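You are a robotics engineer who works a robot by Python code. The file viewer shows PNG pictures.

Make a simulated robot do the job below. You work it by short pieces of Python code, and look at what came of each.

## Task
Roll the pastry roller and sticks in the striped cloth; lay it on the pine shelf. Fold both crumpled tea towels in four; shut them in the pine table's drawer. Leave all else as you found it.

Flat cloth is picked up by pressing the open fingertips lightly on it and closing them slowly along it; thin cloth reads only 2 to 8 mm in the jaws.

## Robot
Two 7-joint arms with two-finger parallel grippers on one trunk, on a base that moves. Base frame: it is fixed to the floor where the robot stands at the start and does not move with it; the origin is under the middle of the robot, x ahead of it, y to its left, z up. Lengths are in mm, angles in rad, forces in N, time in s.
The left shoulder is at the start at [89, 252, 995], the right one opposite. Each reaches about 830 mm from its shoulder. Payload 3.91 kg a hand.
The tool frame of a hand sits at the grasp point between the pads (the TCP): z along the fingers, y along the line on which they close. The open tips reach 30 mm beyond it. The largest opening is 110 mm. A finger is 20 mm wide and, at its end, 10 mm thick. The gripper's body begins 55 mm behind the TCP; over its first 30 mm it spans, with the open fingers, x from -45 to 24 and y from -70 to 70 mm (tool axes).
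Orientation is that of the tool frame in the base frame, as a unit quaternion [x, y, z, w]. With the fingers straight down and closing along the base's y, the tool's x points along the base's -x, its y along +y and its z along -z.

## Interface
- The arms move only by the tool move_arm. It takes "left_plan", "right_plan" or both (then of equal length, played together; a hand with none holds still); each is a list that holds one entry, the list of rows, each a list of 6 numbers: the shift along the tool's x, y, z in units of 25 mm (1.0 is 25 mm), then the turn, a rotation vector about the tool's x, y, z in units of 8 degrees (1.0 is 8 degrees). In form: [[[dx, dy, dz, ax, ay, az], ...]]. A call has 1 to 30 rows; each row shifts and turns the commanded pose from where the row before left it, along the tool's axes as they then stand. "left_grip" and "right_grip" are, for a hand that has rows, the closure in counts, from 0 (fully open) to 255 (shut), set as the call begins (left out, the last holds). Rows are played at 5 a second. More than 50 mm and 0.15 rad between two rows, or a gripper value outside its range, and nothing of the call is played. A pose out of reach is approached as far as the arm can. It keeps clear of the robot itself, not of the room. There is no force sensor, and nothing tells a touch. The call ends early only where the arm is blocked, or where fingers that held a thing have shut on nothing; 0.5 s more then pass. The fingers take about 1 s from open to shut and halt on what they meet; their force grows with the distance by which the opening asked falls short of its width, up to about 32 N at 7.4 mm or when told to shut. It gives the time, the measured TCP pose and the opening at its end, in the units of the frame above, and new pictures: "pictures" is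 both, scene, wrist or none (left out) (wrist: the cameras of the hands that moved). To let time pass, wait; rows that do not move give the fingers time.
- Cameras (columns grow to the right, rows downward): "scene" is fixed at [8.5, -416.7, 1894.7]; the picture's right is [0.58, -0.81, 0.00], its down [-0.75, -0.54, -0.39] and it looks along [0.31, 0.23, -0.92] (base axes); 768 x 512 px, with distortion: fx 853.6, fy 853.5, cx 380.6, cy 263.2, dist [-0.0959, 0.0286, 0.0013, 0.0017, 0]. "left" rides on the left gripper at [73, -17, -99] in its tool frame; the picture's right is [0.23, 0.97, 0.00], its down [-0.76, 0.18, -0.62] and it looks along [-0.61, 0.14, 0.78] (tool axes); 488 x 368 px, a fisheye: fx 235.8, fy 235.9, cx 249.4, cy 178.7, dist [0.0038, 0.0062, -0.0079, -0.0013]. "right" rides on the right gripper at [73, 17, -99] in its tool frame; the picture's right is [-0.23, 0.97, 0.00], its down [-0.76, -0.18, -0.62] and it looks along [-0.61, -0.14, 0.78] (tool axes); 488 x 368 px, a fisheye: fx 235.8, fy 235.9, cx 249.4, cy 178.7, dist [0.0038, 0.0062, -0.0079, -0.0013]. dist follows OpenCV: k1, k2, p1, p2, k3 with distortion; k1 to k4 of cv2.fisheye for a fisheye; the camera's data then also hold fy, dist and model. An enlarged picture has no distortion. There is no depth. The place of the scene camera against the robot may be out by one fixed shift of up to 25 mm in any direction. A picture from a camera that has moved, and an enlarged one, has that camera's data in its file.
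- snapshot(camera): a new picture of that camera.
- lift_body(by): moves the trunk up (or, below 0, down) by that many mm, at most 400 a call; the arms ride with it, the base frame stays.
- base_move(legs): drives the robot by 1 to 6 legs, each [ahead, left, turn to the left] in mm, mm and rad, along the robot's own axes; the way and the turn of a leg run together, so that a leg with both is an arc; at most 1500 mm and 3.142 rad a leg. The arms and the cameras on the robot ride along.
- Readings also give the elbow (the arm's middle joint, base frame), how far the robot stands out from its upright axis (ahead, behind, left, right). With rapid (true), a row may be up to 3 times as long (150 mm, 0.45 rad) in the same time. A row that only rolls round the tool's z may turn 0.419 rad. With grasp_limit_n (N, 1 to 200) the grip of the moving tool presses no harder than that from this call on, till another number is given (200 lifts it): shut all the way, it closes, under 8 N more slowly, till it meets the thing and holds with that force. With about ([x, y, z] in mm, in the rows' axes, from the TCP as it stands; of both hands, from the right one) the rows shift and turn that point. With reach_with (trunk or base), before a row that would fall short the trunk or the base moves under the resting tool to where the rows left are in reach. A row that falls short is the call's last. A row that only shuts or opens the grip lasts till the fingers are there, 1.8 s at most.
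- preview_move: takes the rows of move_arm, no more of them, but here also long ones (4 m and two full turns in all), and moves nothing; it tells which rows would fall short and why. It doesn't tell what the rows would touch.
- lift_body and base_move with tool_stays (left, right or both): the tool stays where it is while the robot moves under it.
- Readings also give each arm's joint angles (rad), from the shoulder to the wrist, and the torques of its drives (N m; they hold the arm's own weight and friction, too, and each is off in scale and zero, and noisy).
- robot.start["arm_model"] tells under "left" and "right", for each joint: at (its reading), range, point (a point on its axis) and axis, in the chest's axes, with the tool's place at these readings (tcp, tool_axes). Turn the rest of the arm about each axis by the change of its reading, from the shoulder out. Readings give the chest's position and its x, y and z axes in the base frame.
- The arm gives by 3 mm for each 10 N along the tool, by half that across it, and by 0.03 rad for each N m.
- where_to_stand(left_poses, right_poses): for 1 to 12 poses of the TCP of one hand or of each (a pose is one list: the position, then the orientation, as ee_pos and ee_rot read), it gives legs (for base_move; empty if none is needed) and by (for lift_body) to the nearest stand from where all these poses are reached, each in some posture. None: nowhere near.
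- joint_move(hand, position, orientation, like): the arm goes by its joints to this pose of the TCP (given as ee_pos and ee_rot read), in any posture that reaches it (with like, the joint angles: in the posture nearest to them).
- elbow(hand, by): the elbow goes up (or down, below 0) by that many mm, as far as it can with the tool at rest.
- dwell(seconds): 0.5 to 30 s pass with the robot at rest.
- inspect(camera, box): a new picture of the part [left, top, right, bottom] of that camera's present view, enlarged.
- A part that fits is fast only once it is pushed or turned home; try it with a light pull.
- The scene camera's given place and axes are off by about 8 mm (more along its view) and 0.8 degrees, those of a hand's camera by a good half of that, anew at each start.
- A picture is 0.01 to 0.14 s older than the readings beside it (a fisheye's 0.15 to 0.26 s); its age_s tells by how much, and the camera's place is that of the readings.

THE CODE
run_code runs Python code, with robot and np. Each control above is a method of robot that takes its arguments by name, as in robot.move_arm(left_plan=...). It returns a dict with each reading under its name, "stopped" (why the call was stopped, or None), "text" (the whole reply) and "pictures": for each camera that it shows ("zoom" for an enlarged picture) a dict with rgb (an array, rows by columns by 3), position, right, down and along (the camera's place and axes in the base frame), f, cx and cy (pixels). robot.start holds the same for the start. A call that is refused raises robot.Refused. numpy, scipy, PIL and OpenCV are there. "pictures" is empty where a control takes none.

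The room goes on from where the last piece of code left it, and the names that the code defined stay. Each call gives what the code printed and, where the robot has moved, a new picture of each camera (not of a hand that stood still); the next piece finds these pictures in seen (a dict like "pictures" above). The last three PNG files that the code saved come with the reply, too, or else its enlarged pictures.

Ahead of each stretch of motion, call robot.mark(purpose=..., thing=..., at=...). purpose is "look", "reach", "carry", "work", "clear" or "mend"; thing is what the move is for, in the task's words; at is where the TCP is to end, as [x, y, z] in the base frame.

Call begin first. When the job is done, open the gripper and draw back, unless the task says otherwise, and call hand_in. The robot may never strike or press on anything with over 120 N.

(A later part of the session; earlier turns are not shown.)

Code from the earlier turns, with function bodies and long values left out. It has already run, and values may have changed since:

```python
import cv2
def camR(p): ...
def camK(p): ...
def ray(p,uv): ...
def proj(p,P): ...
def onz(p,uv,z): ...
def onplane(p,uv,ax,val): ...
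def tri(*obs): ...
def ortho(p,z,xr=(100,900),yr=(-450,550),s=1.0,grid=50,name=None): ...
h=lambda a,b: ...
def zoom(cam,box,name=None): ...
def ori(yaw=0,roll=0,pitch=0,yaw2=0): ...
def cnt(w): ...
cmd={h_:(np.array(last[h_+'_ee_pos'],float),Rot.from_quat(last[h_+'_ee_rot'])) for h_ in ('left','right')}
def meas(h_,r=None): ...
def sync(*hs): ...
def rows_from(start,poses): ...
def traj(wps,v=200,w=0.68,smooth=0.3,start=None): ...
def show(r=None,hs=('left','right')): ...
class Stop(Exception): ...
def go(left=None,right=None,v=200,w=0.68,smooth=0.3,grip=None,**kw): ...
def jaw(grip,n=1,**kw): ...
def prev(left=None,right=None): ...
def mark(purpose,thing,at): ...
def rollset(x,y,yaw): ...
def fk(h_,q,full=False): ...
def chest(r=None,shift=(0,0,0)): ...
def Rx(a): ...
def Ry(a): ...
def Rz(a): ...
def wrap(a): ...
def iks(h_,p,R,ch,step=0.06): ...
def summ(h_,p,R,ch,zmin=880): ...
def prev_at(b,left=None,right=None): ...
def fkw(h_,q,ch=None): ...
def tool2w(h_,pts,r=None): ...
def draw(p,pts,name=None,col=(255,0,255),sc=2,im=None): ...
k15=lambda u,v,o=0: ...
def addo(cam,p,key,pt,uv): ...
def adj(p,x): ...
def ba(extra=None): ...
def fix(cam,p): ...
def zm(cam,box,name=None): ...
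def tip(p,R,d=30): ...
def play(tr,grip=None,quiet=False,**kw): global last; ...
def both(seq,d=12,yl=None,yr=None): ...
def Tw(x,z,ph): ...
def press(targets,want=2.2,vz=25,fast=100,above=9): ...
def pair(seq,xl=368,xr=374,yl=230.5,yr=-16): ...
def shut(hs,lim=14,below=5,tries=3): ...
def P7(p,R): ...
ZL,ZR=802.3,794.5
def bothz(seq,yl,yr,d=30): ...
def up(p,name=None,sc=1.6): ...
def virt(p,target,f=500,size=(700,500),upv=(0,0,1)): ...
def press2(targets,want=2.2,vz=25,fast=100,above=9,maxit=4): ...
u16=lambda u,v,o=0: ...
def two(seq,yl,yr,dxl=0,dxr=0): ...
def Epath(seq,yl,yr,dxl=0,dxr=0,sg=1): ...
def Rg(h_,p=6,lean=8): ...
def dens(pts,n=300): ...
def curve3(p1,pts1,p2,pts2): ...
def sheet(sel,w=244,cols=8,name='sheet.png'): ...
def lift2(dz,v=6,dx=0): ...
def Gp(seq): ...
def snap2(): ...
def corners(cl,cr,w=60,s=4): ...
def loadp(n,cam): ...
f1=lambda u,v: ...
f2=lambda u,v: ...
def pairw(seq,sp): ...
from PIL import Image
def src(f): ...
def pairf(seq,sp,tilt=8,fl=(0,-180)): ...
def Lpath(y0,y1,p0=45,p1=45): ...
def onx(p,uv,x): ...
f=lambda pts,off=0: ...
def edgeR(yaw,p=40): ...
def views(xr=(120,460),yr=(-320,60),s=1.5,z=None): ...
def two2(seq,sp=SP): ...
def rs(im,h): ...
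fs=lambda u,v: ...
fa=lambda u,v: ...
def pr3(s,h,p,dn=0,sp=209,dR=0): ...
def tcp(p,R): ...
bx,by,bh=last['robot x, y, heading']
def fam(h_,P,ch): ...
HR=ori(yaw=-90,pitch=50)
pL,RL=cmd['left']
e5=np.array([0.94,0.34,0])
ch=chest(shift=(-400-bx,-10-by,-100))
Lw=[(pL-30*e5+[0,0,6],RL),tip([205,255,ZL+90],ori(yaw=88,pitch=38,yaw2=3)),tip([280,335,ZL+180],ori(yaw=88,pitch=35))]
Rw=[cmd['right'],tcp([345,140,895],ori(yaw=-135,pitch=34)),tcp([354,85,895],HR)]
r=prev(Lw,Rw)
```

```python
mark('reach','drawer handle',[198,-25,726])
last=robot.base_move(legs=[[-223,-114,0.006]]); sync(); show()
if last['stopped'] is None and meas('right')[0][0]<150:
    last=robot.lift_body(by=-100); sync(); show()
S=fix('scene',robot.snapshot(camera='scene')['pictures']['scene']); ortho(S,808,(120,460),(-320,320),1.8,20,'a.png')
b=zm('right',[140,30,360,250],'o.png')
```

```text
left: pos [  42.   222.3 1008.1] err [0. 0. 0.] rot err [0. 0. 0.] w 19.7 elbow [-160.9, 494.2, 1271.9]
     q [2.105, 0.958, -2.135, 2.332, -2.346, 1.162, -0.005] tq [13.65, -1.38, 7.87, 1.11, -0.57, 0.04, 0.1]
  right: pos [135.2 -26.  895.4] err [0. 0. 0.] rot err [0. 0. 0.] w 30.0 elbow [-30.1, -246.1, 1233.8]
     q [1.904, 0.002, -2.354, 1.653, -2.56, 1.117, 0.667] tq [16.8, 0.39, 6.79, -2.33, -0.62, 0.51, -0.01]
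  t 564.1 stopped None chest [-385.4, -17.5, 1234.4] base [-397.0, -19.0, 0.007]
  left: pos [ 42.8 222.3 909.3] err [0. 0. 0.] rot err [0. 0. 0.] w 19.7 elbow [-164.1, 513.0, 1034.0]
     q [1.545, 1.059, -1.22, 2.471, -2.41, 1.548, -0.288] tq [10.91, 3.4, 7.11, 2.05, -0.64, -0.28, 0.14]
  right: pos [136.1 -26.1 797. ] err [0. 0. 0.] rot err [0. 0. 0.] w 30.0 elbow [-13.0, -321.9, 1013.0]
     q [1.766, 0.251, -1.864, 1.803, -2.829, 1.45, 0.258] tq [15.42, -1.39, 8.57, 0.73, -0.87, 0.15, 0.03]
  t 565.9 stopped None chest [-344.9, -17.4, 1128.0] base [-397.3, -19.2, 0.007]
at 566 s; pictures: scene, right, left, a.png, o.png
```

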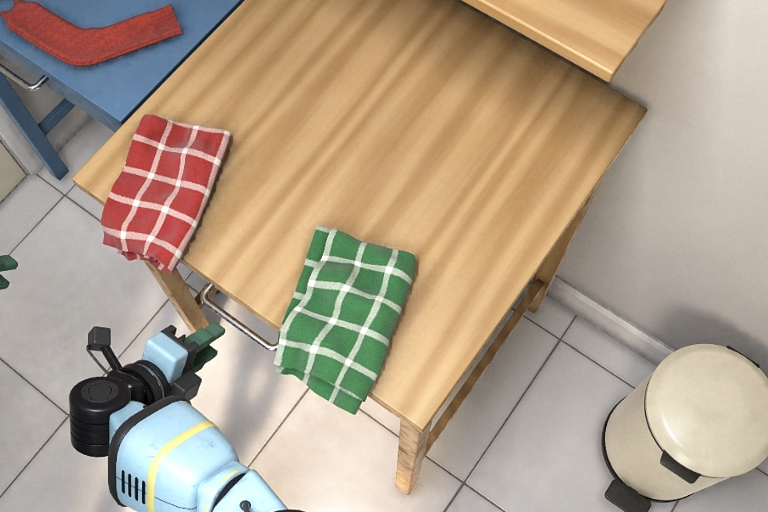

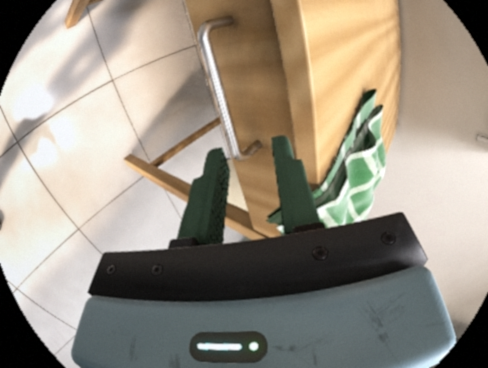

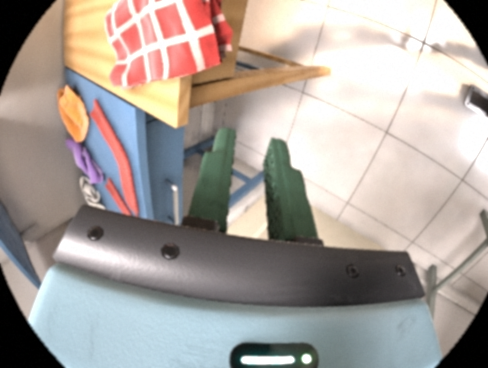

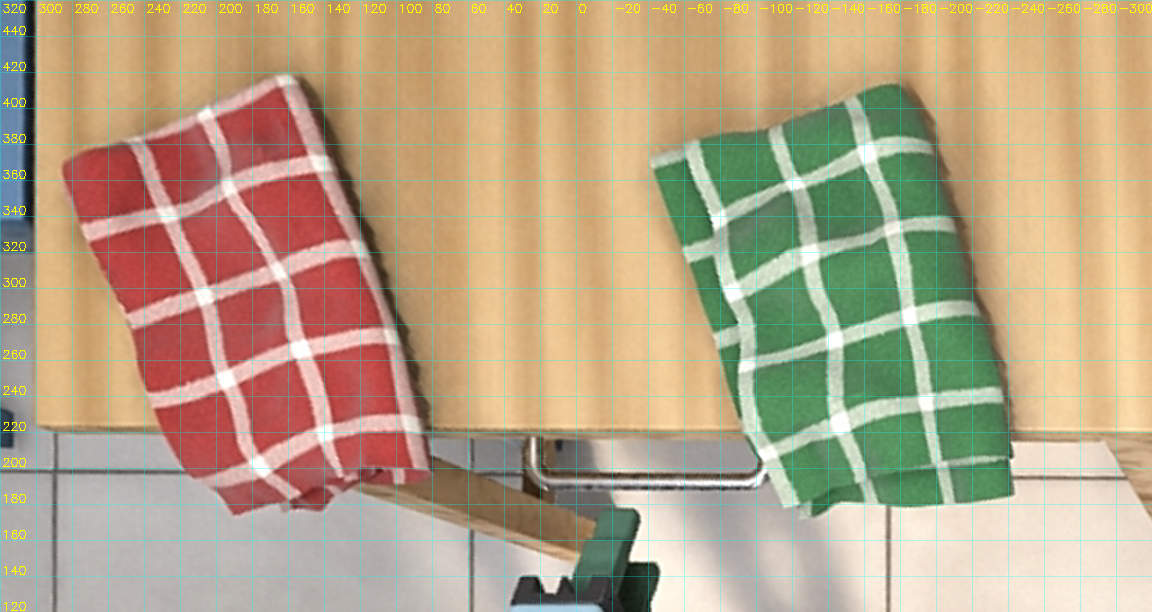

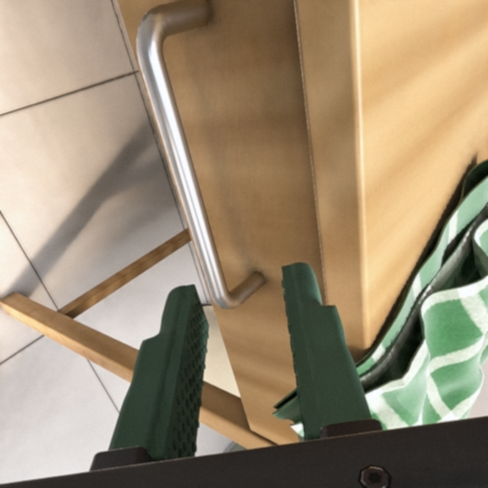

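```python
print(last['chest axes'],last['stands out'],last['trunk travel left (down, up)'])
s3=zm('scene',[185,270,305,365]); 
# bar as a line along y: intersect the viewing planes
def plane(p,uv1,uv2):
    d=ray(p,[uv1,uv2]); n=np.cross(d[0],d[1]); n/=np.linalg.norm(n); return n,n@np.array(p['position'],float)
Image.fromarray(np.hstack([s3['rgb'][:488],b['rgb']])).save('o.png')
HB2=b
```

```text
[[0.8801, 0.0068, -0.4748], [-0.0077, 1.0, 0.0], [0.4747, 0.0036, 0.8801]] [570.0, 300.0, 600.0, 370.0] [-383.0, 132.0]
at 566 s; pictures: o.png
```

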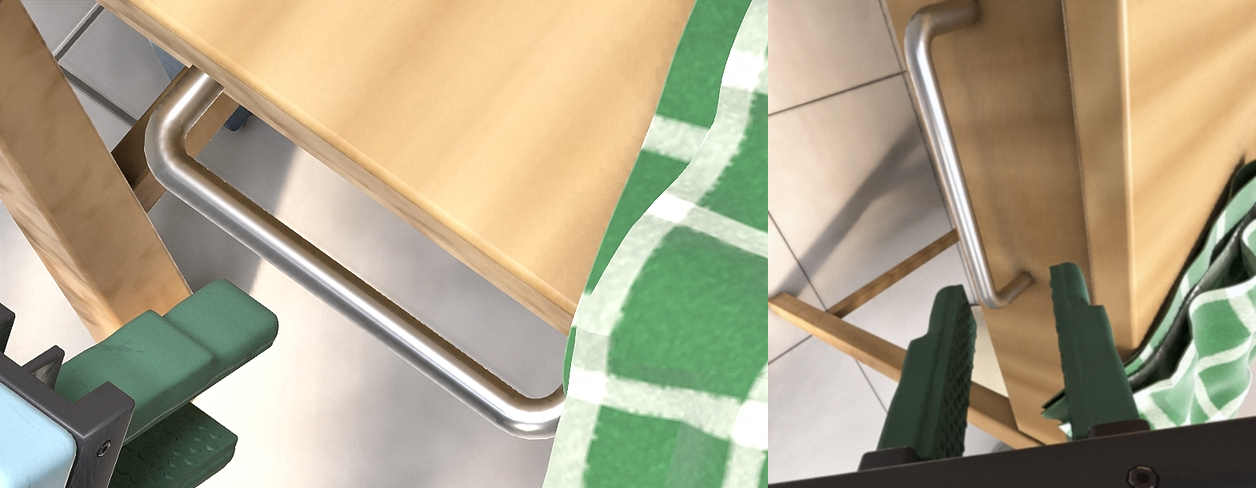

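```python
n1,d1=plane(s3,(195,190),(490,400)); n2_,d2=plane(HB2,(923-768,70),(982-768,280))
for y in (40,-20,-60):
    print(y,np.linalg.solve(np.array([n1[[0,2]],n2_[[0,2]]]),[d1-n1[1]*y,d2-n2_[1]*y]).round(1))
print(tri((s3,(160,155)),(HB2,(916-768,28))),tri((s3,(530,422)),(HB2,(990-768,300))))
print('post',onz(HB2,[(975-768,10),(1028-768,278)],712).round(0))
# table edge as the right camera sees it
print('edge',onz(HB2,[(1125-768,10),(1130-768,300)],ZR+3).round(0))
for y2 in (0,-8):
  for p in (50,45):
    H=ori(yaw=-90,pitch=p,yaw2=y2); azh=H.apply([0,0,1]); G=np.array([210,-15,712.])-12*azh
    print(y2,p); prev(None,[tcp(G-45*azh,H),tcp(G,H),tcp(G+[-150,0,0],H),tcp(G+[-250,0,0],H),tcp(G+[-320,0,0],H)])
```

```text
40 [208.8 708.1]
-20 [209.2 705.8]
-60 [209.4 704.3]
(array([210.1,  56.6, 711. ]), [1.1, 1.1]) (array([208.1, -74.1, 710. ]), [1.9, 1.9])
post [[244.  57. 712.]
 [239. -79. 712.]]
edge [[217.  45. 798.]
 [211. -56. 798.]]
0 50
every row is in reach
0 45
every row is in reach
-8 50
every row is in reach
-8 45
every row is in reach
at 566 s; pictures: scene
```

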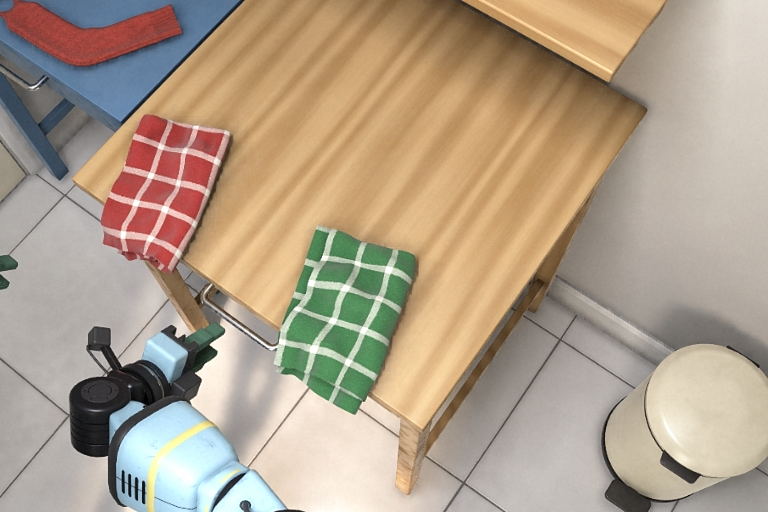

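```python
H=ori(yaw=-90,pitch=50); azh=H.apply([0,0,1]); BAR=np.array([209,-12,709.]); G=BAR-12*azh
mark('reach','drawer handle',G)
go(right=[tcp(G-42*azh,H)],v=130)
b2=zm('right',[160,40,340,220])
for y in (40,-12,-60):
    uv=proj(b2,np.array([[209,y,709.]]))[0]; cv2.circle(b2['rgb'],(int(uv[0]),int(uv[1])),3,(255,0,0),-1)
for y in (-79,57):
    uv=proj(b2,np.array([[243,y,709.]]))[0]; cv2.circle(b2['rgb'],(int(uv[0]),int(uv[1])),3,(0,0,255),-1)
Image.fromarray(rs(b2['rgb'],800)).save('o.png')
```

```text
right: pos [166.8 -11.8 741.9] err [-0.8  0.2 -1.8] rot err [-0.1 -0.   0.1] w 30.0 elbow [-9.9, -282.0, 1010.1]
     q [1.772, 0.129, -2.007, 1.543, -2.813, 1.272, 0.358] tq [16.19, -1.67, 8.3, -0.16, -0.81, 0.28, -0.02]
  t 567.1 stopped None chest [-344.8, -17.4, 1128.1] base [-397.3, -19.2, 0.007]
at 567 s; pictures: scene, right, o.png
```

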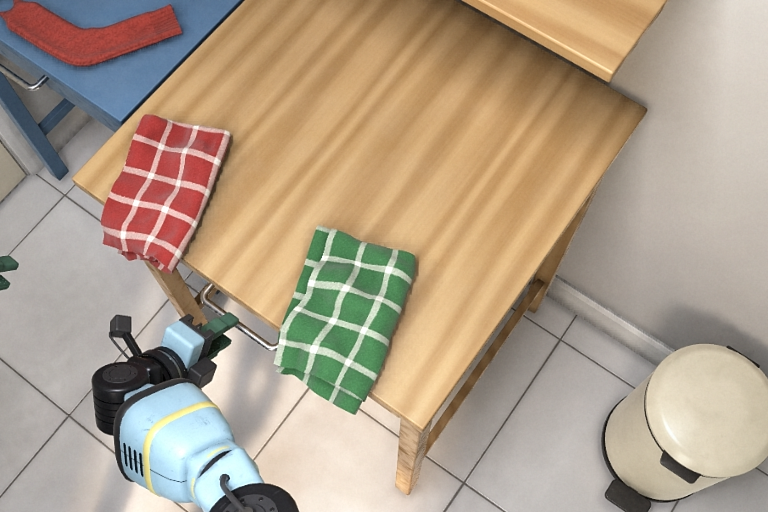

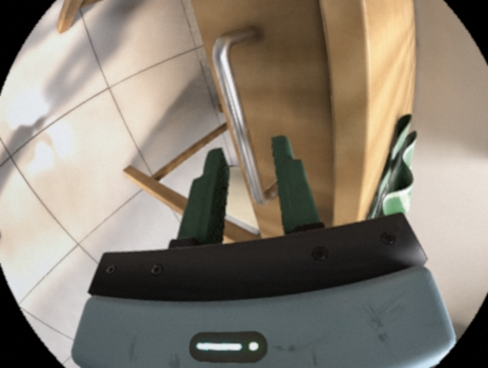

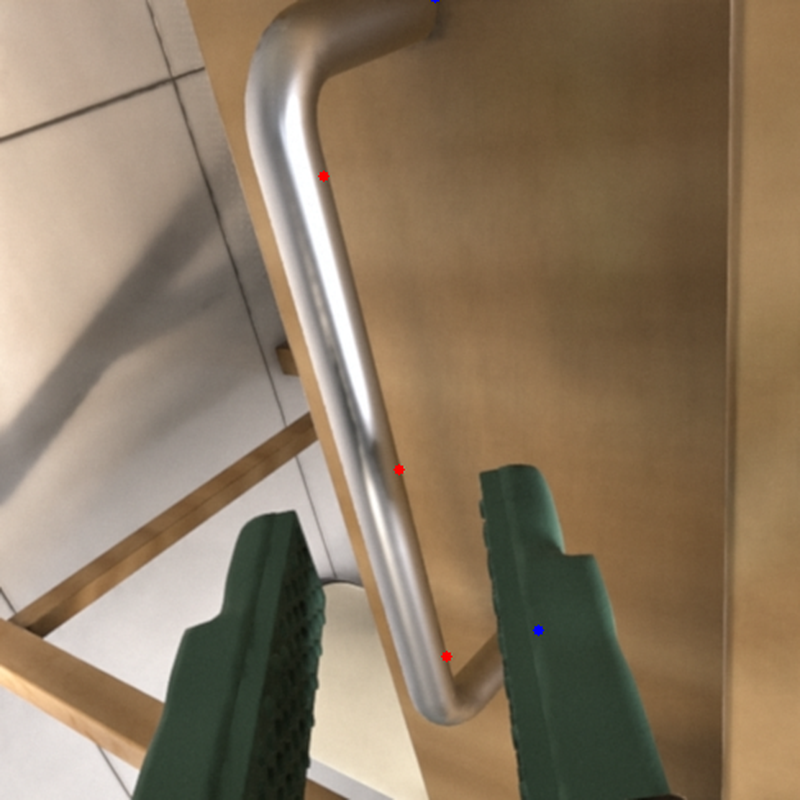

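```python
k=488/800
n3_,d3=plane(b2,(291*k,176*k),(425*k,655*k))
for y in (-12,):
    s13=np.linalg.solve(np.array([n1[[0,2]],n3_[[0,2]]]),[d1-n1[1]*y,d3-n3_[1]*y]); s23=np.linalg.solve(np.array([n2_[[0,2]],n3_[[0,2]]]),[d2-n2_[1]*y,d3-n3_[1]*y]); print(s13.round(1),s23.round(1))
ty=H.apply([0,1,0]); print(ty,(np.array([s13[0],-12,s13[1]])-BAR)@ty,(np.array([s13[0],-12,s13[1]])-BAR)@azh)
```

```text
[210.1 700.7] [254.5 650.4]
[6.42787610e-01 1.66533454e-16 7.66044443e-01] -5.6849810308963615 6.141882979920199
at 567 s; pictures: none, as the robot has not moved
```

```python
BAR=np.array([208,-12,703.]); G=BAR-12*azh
go(right=[tcp(G-25*azh,H),tcp(G,H)],v=60,quiet=True)
jaw({'right':0},grasp_limit_n=32); 
```

```text
right: pos [199.  -12.3 710.4] err [ 0.2 -0.3 -0.3] rot err [-0.1 -0.1  0. ] w 10.7 elbow [-16.0, -267.0, 992.1]
     q [1.716, 0.082, -2.016, 1.337, -2.834, 1.134, 0.33] tq [14.66, -2.34, 6.72, 0.6, -0.09, 0.06, -0.02]
  t 569.3 stopped None chest [-344.8, -17.4, 1128.2] base [-397.2, -19.1, 0.007]
at 569 s; pictures: scene, right
```

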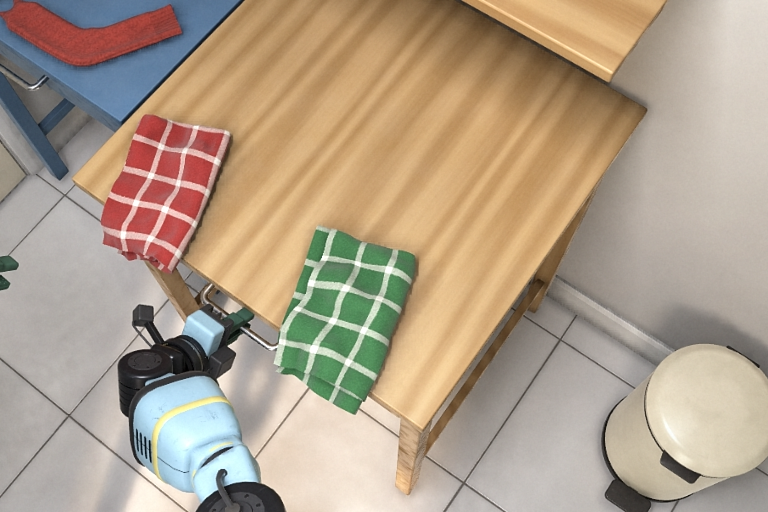

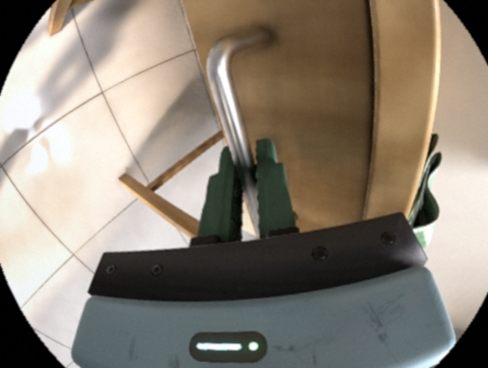

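```python
mark('work','drawer, pull open',G+[-110,0,0])
go(right=[tcp(G+[-15,0,0],H),tcp(G+[-110,0,0],H)],v=[30,70])
```

```text
right: pos [ 94.9 -12.4 711.7] err [ 6.1 -0.4  1. ] rot err [-0.  -0.6  0.1] w 10.7 elbow [-12.0, -268.1, 1001.0]
     q [1.758, 0.077, -2.164, 1.684, -2.866, 1.414, 0.576] tq [7.17, -3.08, 4.28, 5.04, 1.34, -0.44, 0.09]
  t 571.8 stopped None chest [-344.1, -17.3, 1127.8] base [-397.3, -19.2, 0.007]
at 572 s; pictures: scene, right
```

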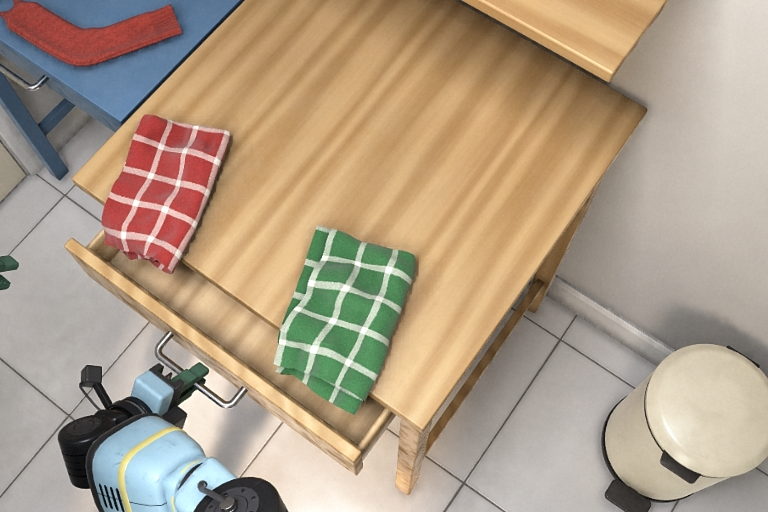

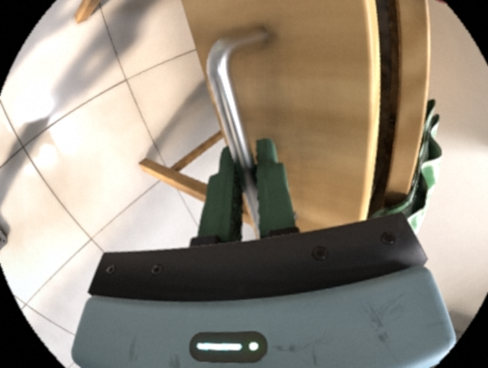

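```python
def hp(d,p):
    R=ori(yaw=-90,pitch=p); return (BAR+[-d,0,0.5]-12*R.apply([0,0,1]),R)
mark('work','drawer, pull open',hp(250,42)[0])
r=prev(None,[hp(180,46),hp(250,42),hp(330,38)])
go(right=[hp(180,46),hp(250,42)],v=[90,70])
```

```text
every row is in reach
  right: pos [-43.9 -12.2 714.7] err [ 6.1 -0.2  2.3] rot err [-0.1 -1.2 -0.1] w 10.7 elbow [-20.8, -246.2, 983.8]
     q [1.702, 0.009, -2.215, 1.99, -2.779, 1.695, 0.745] tq [3.42, -4.69, 3.21, 5.63, 2.07, -1.6, 0.2]
  t 574.5 stopped None chest [-344.3, -17.3, 1128.5] base [-397.3, -19.1, 0.007]
at 575 s; pictures: scene, right
```

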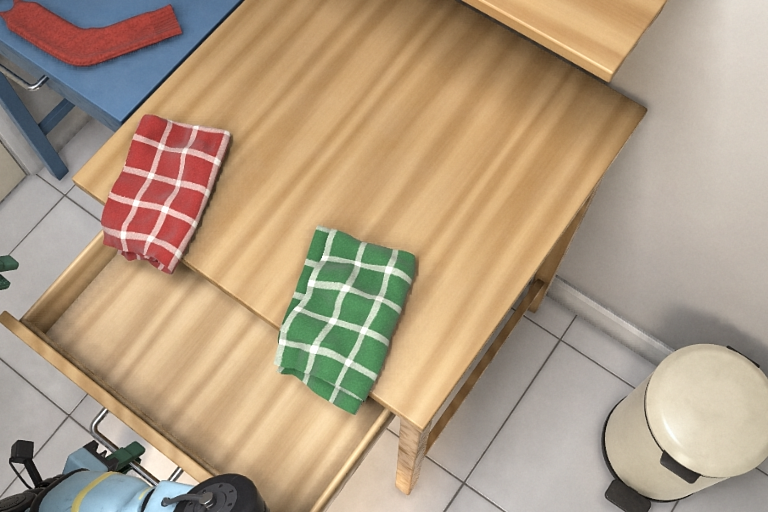

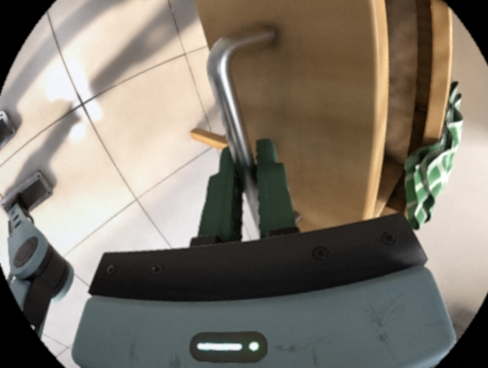

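```python
mark('work','drawer, pull open',hp(326,36)[0])
for d,p in [(268,41),(286,39.5),(304,38),(322,36.5)]:
    go(right=[hp(d,p)],v=60,smooth=0.1,quiet=True)
    er=meas('right')[0]-cmd['right'][0]; print(d,er.round(1),last['right_joint torques'],last['right_width'])
    if er[0]>9.5: break
DOPEN=BAR[0]-(meas('right')[0]+12*meas('right')[1].apply([0,0,1]))[0]; print('open',DOPEN)
```

```text
268 [ 5.3 -0.4  2.4] [2.64, -4.66, 2.96, 5.62, 1.77, -1.58, 0.18] 10.7
286 [ 5.3 -0.3  2.6] [2.49, -4.55, 2.86, 5.39, 2.03, -2.15, 0.12] 10.7
304 [ 5.4 -0.2  3. ] [1.69, -4.57, 3.03, 5.09, 1.92, -2.19, 0.22] 10.7
322 [ 4.8 -0.3  3.2] [1.48, -4.84, 3.04, 4.96, 1.82, -2.21, 0.22] 10.7
open 316.98893515657346
at 578 s; pictures: scene, right
```

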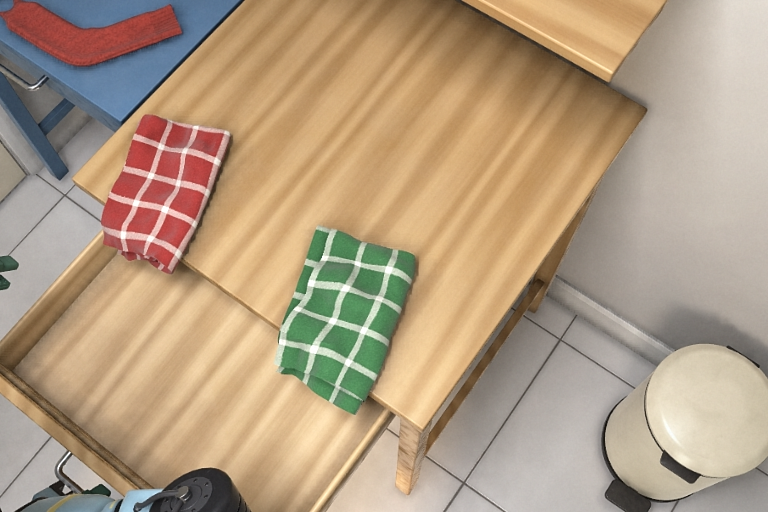

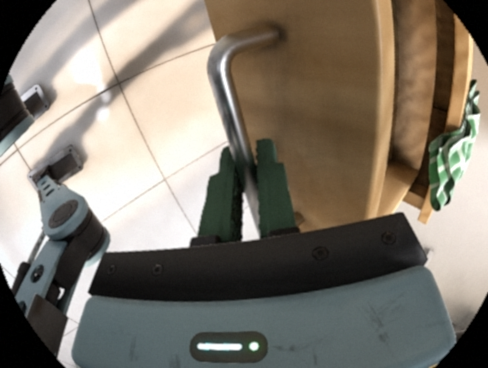

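```python
pR,RR=meas('right'); azr=RR.apply([0,0,1])
GRr=ori(yaw=-90,pitch=40); GLl=ori(yaw=90,pitch=40); az=GRr.apply([0,0,1])
GG=np.array([219,-172,ZR+8.]); RG=np.array([219,138,ZL+4.])
Rw=[(pR-42*azr,RR),tcp([-135,-30,840],ori(yaw=-90,pitch=15)),tcp([20,-120,880],ori(yaw=-90,pitch=28)),tip(GG-75*az,GRr)]
Lw=[cmd['left'],cmd['left'],tcp([90,190,900],ori(yaw=90,pitch=38)),tip(RG-75*az,GLl)]
r=prev(Lw,Rw)
```

```text
every row is in reach
at 578 s; pictures: scene
```

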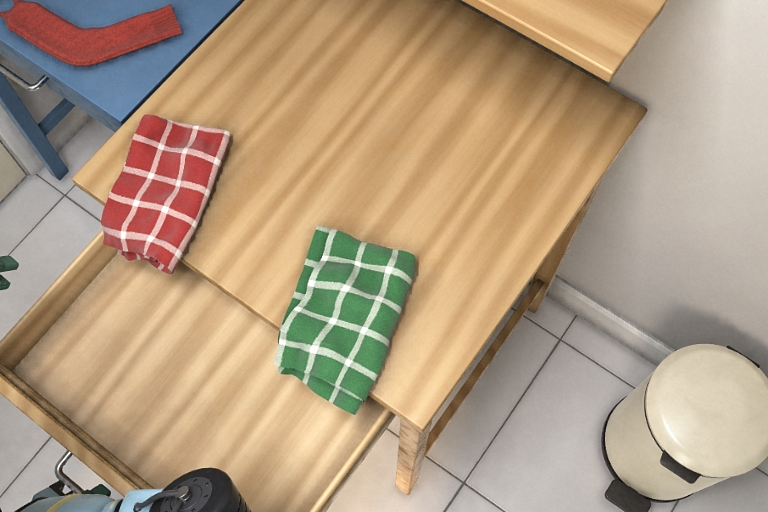

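```python
s4=zm('scene',[0,215,150,400]); s5=zm('scene',[290,385,440,512])
Image.fromarray(np.hstack([s4['rgb'],s5['rgb']])).save('o.png')
```

```text
at 578 s; pictures: o.png
```

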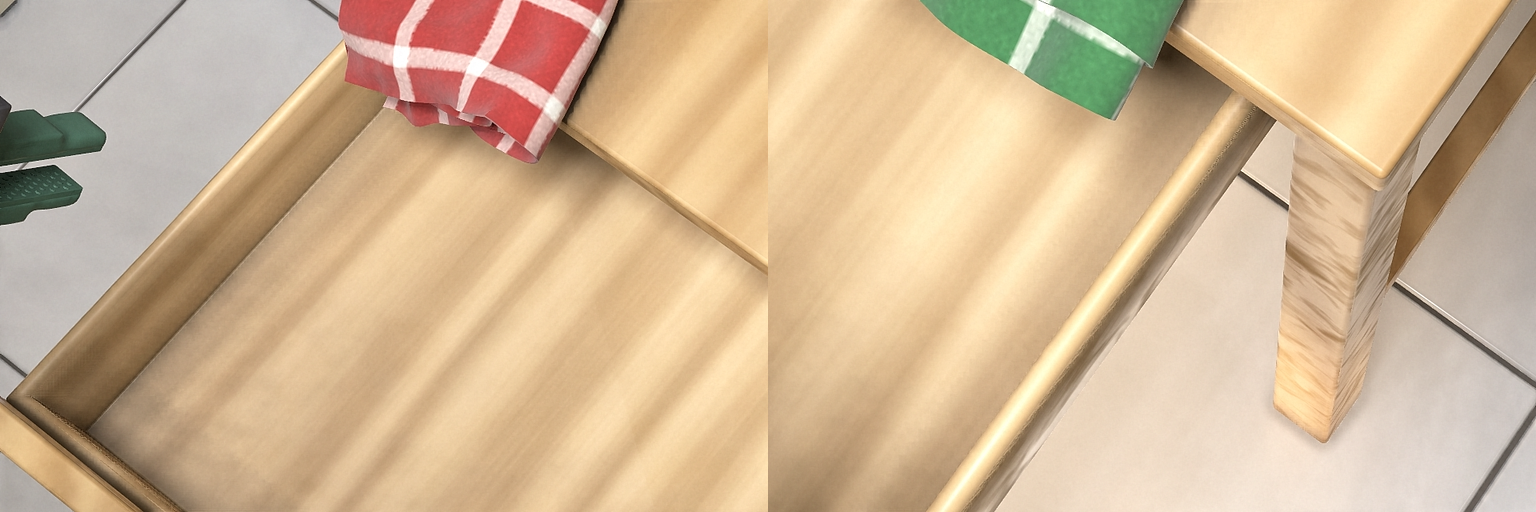

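```python
for z in (740,750,760,770):
    print(z,'L outer top',onz(s4,[(10,395),(338,44)],z).round(0)[:,:2].tolist(),'R inner top',onz(s5,[(930-768,508),(1228-768,97)],z).round(0)[:,:2].tolist(),'inner corner',onz(s4,[(30,400)],z).round(0)[:,:2].tolist())
for z in (655,665,675,685):
    print(z,'L inner bottom',onz(s4,[(88,428),(382,110)],z).round(0)[:,:2].tolist())
print('front top',onz(s4,[(0,398),(140,508),(0,440)],772).round(0))
print('table corner',onz(s5,[(1382-768,172)],800).round(0))
```

```text
740 L outer top [[-48.0, 246.0], [199.0, 245.0]] R inner top [[58.0, -260.0], [226.0, -261.0]] inner corner [[-44.0, 235.0]]
750 L outer top [[-48.0, 240.0], [197.0, 239.0]] R inner top [[57.0, -261.0], [224.0, -262.0]] inner corner [[-43.0, 230.0]]
760 L outer top [[-47.0, 234.0], [195.0, 233.0]] R inner top [[57.0, -263.0], [222.0, -263.0]] inner corner [[-43.0, 224.0]]
770 L outer top [[-47.0, 228.0], [194.0, 228.0]] R inner top [[56.0, -264.0], [220.0, -265.0]] inner corner [[-43.0, 218.0]]
655 L inner bottom [[-40.0, 246.0], [197.0, 244.0]]
665 L inner bottom [[-40.0, 240.0], [195.0, 238.0]]
675 L inner bottom [[-39.0, 235.0], [193.0, 233.0]]
685 L inner bottom [[-39.0, 230.0], [192.0, 228.0]]
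front top [[-51. 230. 772.]
 [-50. 133. 772.]
 [-66. 214. 772.]]
table corner [[ 223. -324.  800.]]
at 578 s; pictures: none, as the robot has not moved
```

```python
GRr=ori(yaw=-90,pitch=48,yaw2=10); GLl=ori(yaw=90,pitch=48,yaw2=10); az=GRr.apply([0,0,1])
GG=np.array([217,-168,ZR+8.]); RG=np.array([217,138,ZL+4.])
Rw=[(pR-42*azr,RR),tcp([-135,-30,840],ori(yaw=-90,pitch=15)),tcp([20,-130,880],ori(yaw=-90,pitch=28)),tip(GG-65*az,GRr)]
Lw=[cmd['left'],cmd['left'],tcp([90,190,900],ori(yaw=90,pitch=40,yaw2=5)),tip(RG-65*az,GLl)]
def lay(seq):
    L=[];R_=[]
    for x,h,p,y2,yl,yr in seq:
        L.append(tip([x,yl,ZL+h],ori(yaw=90,pitch=p,yaw2=y2))); R_.append(tip([x,yr,ZR+4+h],ori(yaw=-90,pitch=p,yaw2=y2)))
    return L,R_
SEQ=[(212,60,40,8,136,-162),(196,135,28,4,132,-145),(176,200,15,0,127,-125),(186,70,15,0,127,-123),(172,42,15,0,127,-123),(100,-22,15,0,127,-123),(40,-72,15,0,127,-123)]
L2,R2=lay(SEQ)
r=prev(Lw+[tip(RG,GLl)]+L2,Rw+[tip(GG,GRr)]+R2)
if 'every row' in r['text']:
    mark('clear','drawer handle',Rw[1][0])
    go(right=[(pR,RR)],v=30,smooth=0.1,grip={'right':30},quiet=True)
    go(right=Rw[:2],v=[80,170],quiet=True)
    mark('reach','folded tea towels, near edges',tip(GG,GRr)[0])
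    go(left=Lw[2:],right=Rw[2:],v=[220,170],grip={'left':100,'right':100})
    a=zm('left',[140,10,360,230]); b=zm('right',[130,10,350,230])
    Image.fromarray(np.hstack([rs(a['rgb'],732),rs(b['rgb'],732)])).save('o.png')
```

```text
every row is in reach
  left: pos [146.9 125.8 868.6] err [-0.6  0.1 -1.3] rot err [-0.2  0.3  0.1] w 100.2 elbow [-72.0, 399.0, 981.0]
     q [1.557, 0.593, -1.388, 2.054, -2.827, 1.632, -0.066] tq [15.35, 0.9, 8.35, 3.88, -0.66, -0.17, 0.03]
  right: pos [ 146.5 -180.7  864.8] err [-1.  -0.4 -1.3] rot err [-0.   0.3  0.1] w 100.0 elbow [-62.1, -473.8, 1127.0]
     q [2.157, 0.747, -2.103, 2.135, -2.717, 1.052, 0.131] tq [14.0, 0.13, 8.51, -0.62, -0.65, 0.15, -0.03]
  t 583.1 stopped None chest [-344.8, -17.2, 1127.6] base [-397.3, -19.1, 0.007]
at 583 s; pictures: scene, right, left, o.png
```

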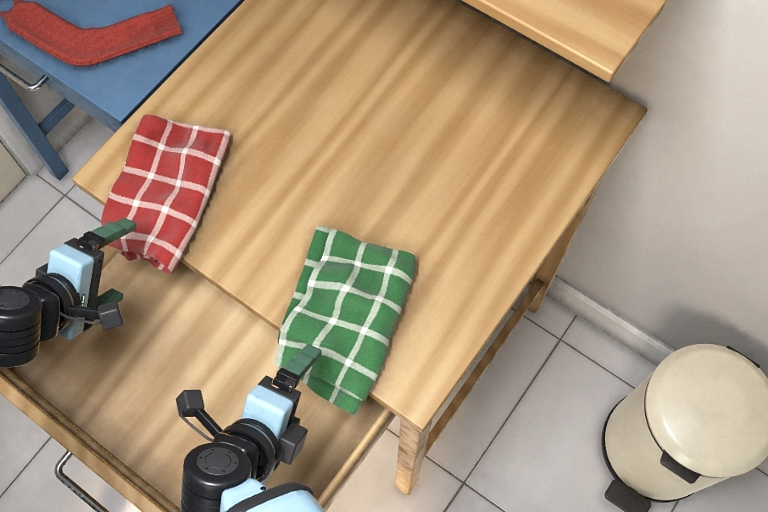

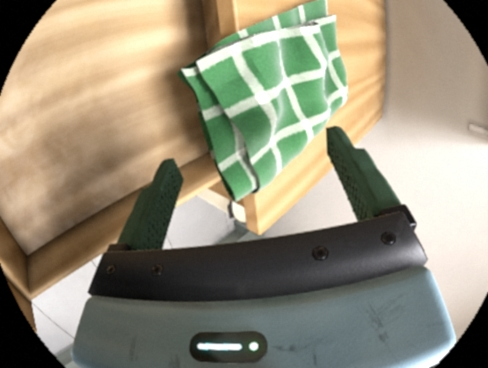

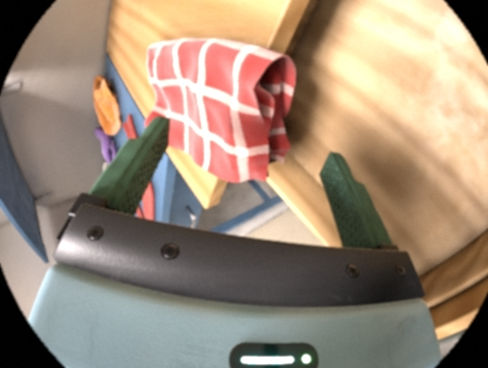

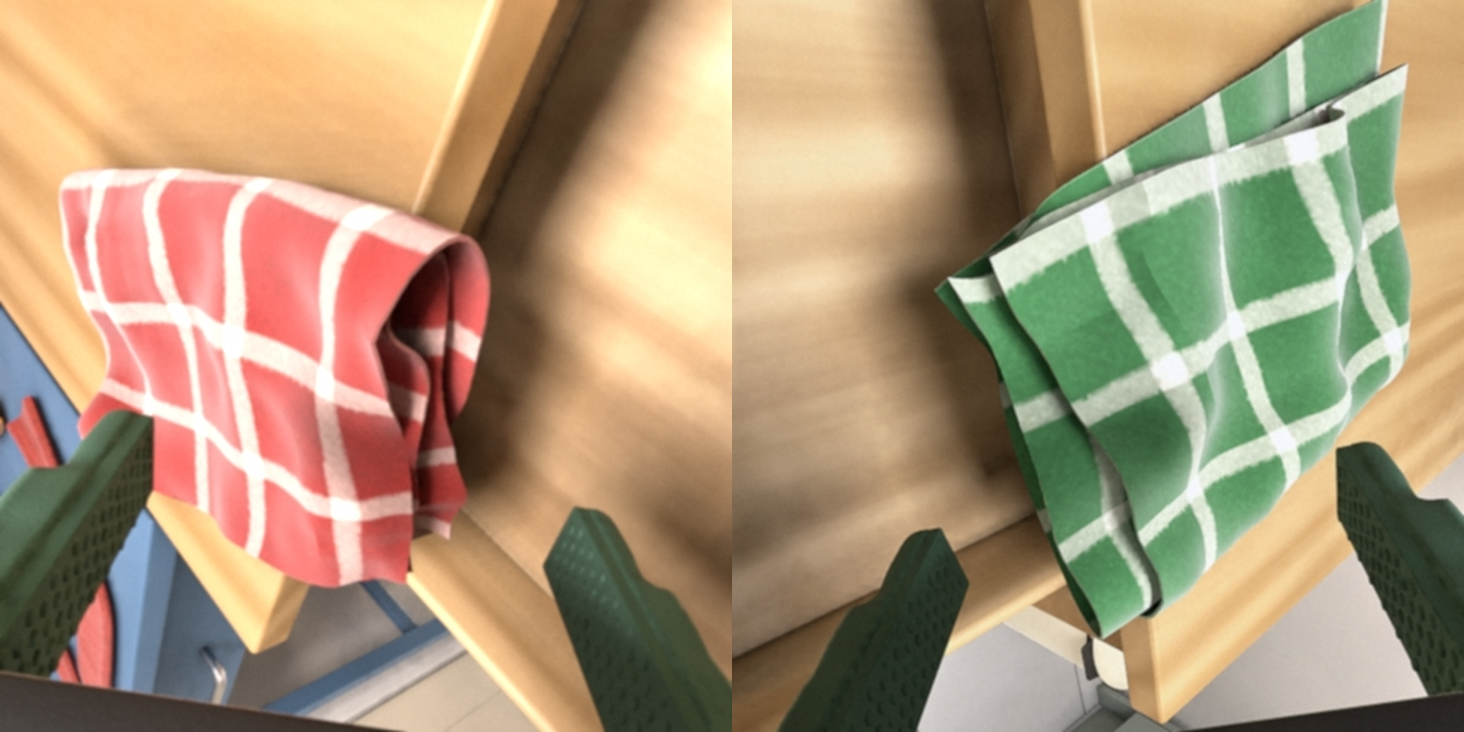

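```python
s6=zm('scene',[95,215,195,282]); s7=zm('scene',[270,345,370,420])
Image.fromarray(np.hstack([s6['rgb'],s7['rgb']])).save('o.png')
```

```text
at 583 s; pictures: o.png
```

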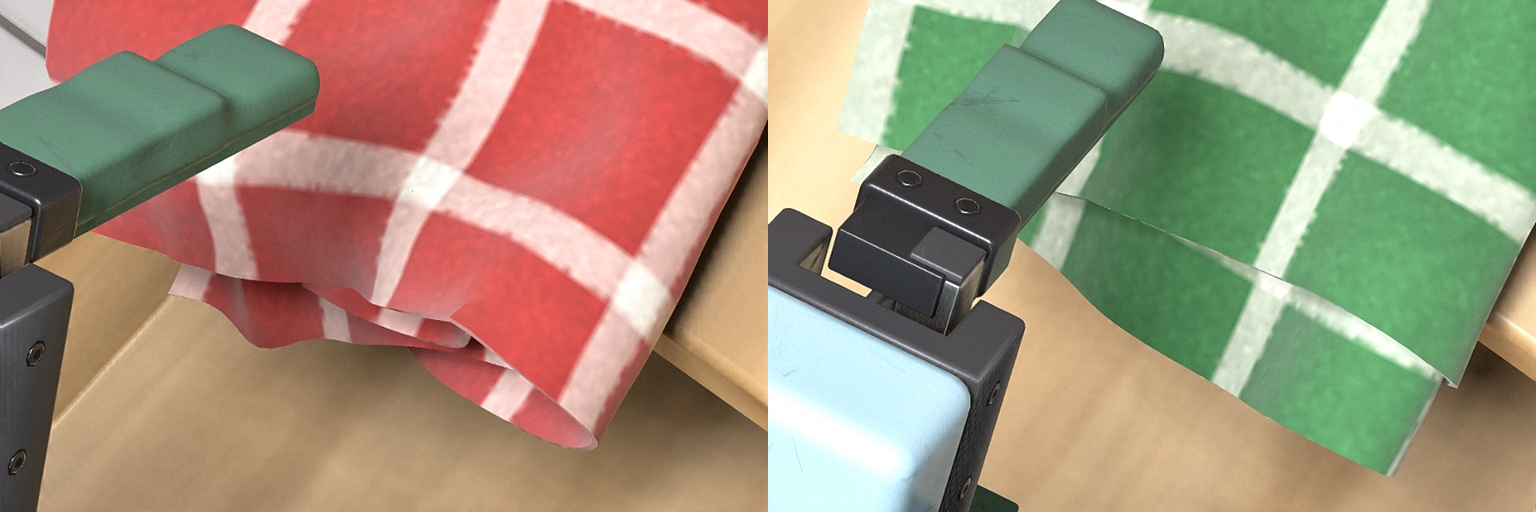

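```python
k=488/732
A_=lambda u,v:(a,(u*k,v*k)); B_=lambda u,v:(b,((u-732)*k,v*k)); S6=lambda u,v:(s6,(u,v)); S7=lambda u,v:(s7,(u-768,v))
print('red top line1 end',tri(S6(380,303),A_(385,405)))
print('red top line2 end',tri(S6(240,277),A_(412,503)))
print('red top cross1',tri(S6(430,182),A_(325,383)),'cross2',tri(S6(215,163),A_(347,508)))
print('red bottom line1 end',tri(S6(497,415),A_(478,350)))
print('red L3 line2 end',tri(S6(337,340),A_(455,457)))
print('red low corner',tri(S6(170,293),A_(449,537)))
print('green L2 line1 end',tri(S7(1225,392),B_(1062,555)))
print('green L2 line2 end',tri(S7(1045,258),B_(1017,418)))
print('green top line1 end',tri(S7(1272,272),B_(1137,530)))
print('green top line2 end',tri(S7(1072,197),B_(1080,412)))
print('green spine low',tri(S7(1393,474),B_(1102,637)))
```

```text
red top line1 end (array([192.3, 120.9, 826.3]), [0.7, 0.7])
red top line2 end (array([185.5, 158.2, 800.9]), [0.3, 0.3])
red top cross1 (array([215.9, 129.9, 826. ]), [0.7, 0.7]) cross2 (array([198.2, 169. , 815.5]), [0.7, 0.7])
red bottom line1 end (array([194.5, 106.9, 791.4]), [2.1, 2.1])
red L3 line2 end (array([189.4, 144.6, 782.9]), [1.0, 1.0])
red low corner (array([180.9, 182.2, 770.1]), [0.7, 0.7])
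green L2 line1 end (array([ 181.2, -206.8,  795.4]), [0.7, 0.7])
green L2 line2 end (array([ 183.4, -160.4,  783.7]), [1.7, 1.7])
green top line1 end (array([ 203. , -202.9,  810.8]), [0.4, 0.4])
green top line2 end (array([ 194.2, -160.5,  800.9]), [0.5, 0.5])
green spine low (array([ 186.6, -243.3,  801.9]), [0.0, 0.0])
at 583 s; pictures: none, as the robot has not moved
```

```python
Lw=[tip([221,138,793.5],GLl)]; Rw=[tip([220,-172,792],GRr)]
r=prev(Lw,Rw)
if 'every row' in r['text']:
    go(left=Lw,right=Rw,v=90,quiet=True)
    jaw({'left':46,'right':46},quiet=True)
    a=zm('left',[160,40,340,220]); b=zm('right',[150,40,330,220])
    Image.fromarray(np.hstack([rs(a['rgb'],640),rs(b['rgb'],640)])).save('o.png'); show()
```

```text
every row is in reach
  left: pos [198.2 134.3 811.5] err [-0.8  0.2 -2.1] rot err [0.2 0.  0.1] w 45.1 elbow [-67.1, 387.9, 978.0]
     q [1.571, 0.559, -1.492, 1.798, -2.864, 1.396, -0.045] tq [16.99, 1.15, 8.41, 4.02, -0.74, -0.09, 0.08]
  right: pos [ 197.1 -175.8  810.3] err [-0.9  0.1 -1.8] rot err [ 0.2 -0.1  0. ] w 46.4 elbow [-44.0, -446.9, 1092.1]
     q [2.028, 0.649, -2.093, 1.869, -2.786, 0.913, 0.136] tq [16.27, 0.4, 8.72, -0.47, -0.64, 0.14, -0.01]
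  t 589.8 stopped None chest [-344.6, -17.2, 1127.4] base [-397.3, -19.1, 0.007]
at 590 s; pictures: scene, right, left, o.png
```

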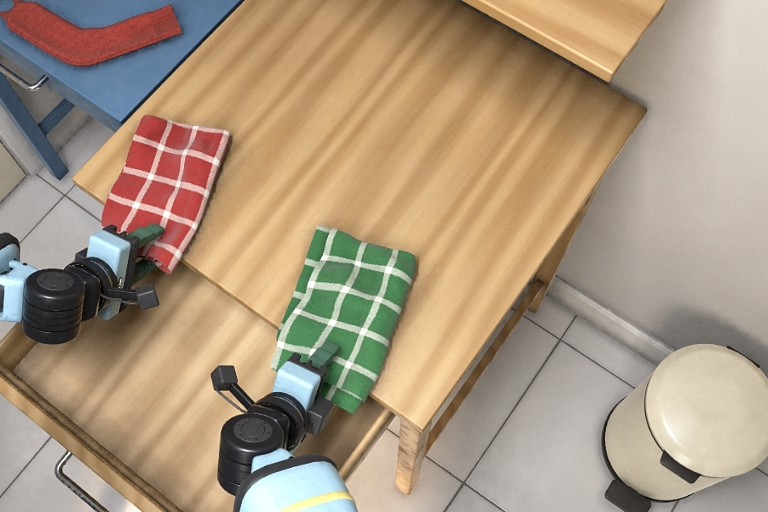

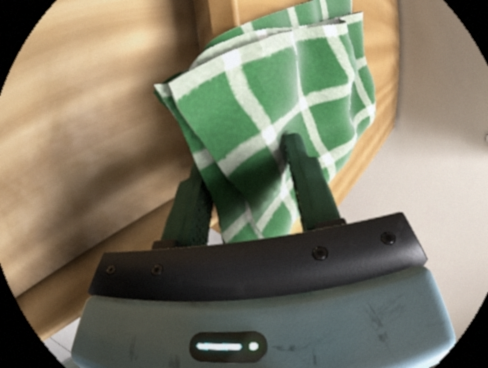

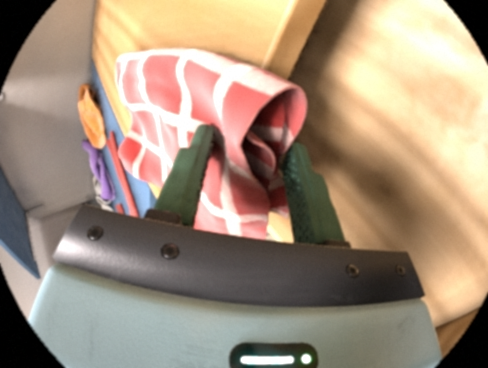

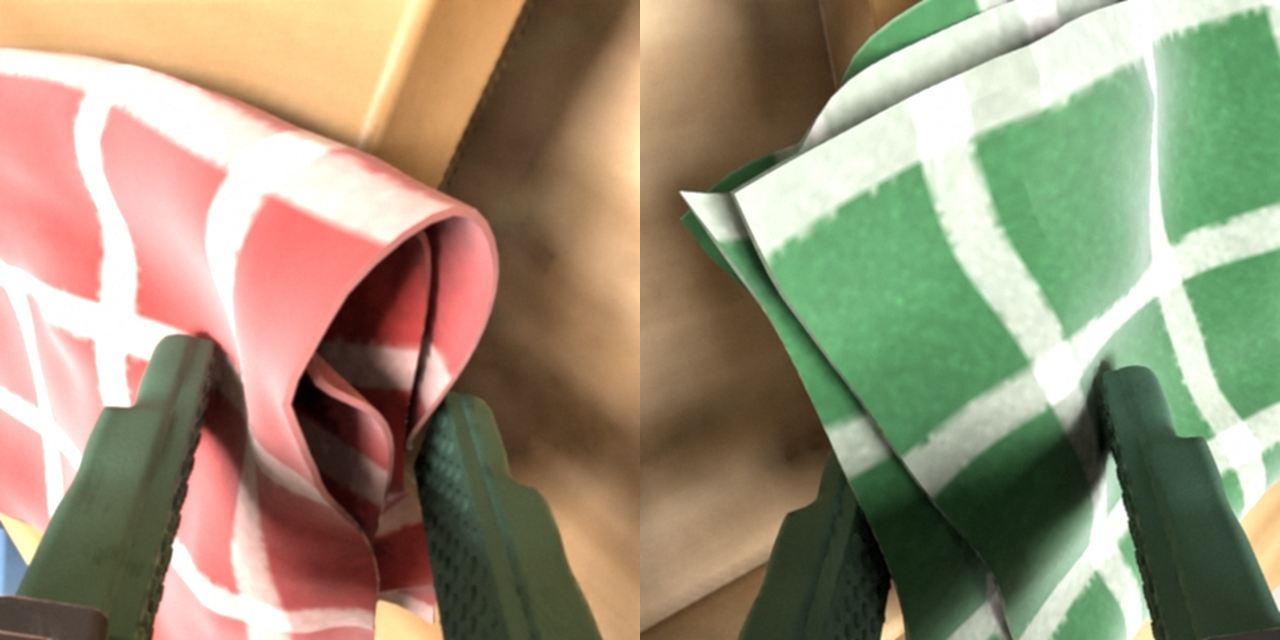

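```python
go(left=[tip([219,138,808],GLl)],right=[tip([218,-172,802],GRr)],v=30,grip={'left':0,'right':0},grasp_limit_n=16,quiet=True)
shut(('left','right'),16,8,tries=2); show()
a=zm('left',[180,70,330,220]); b=zm('right',[170,70,320,220])
Image.fromarray(np.hstack([rs(a['rgb'],640),rs(b['rgb'],640)])).save('o.png')
```

```text
widths [6.3, 4.6]
  left: pos [196.6 134.7 827.1] err [-0.4  0.6 -1. ] rot err [0.3 0.  0.2] w 6.3 elbow [-65.0, 389.9, 984.0]
     q [1.59, 0.567, -1.477, 1.829, -2.84, 1.426, -0.058] tq [15.54, 0.46, 7.18, 3.22, -0.19, -0.05, 0.16]
  right: pos [ 195.3 -175.2  823.4] err [-0.7  0.7  1.3] rot err [-0.  -0.5  0.1] w 4.6 elbow [-44.9, -450.1, 1099.2]
     q [2.051, 0.66, -2.086, 1.897, -2.766, 0.929, 0.12] tq [13.51, 0.23, 6.15, -0.49, 0.22, 0.1, 0.0]
  t 592.1 stopped None chest [-345.3, -17.2, 1127.6] base [-397.3, -19.1, 0.007]
at 592 s; pictures: scene, right, left, o.png
```

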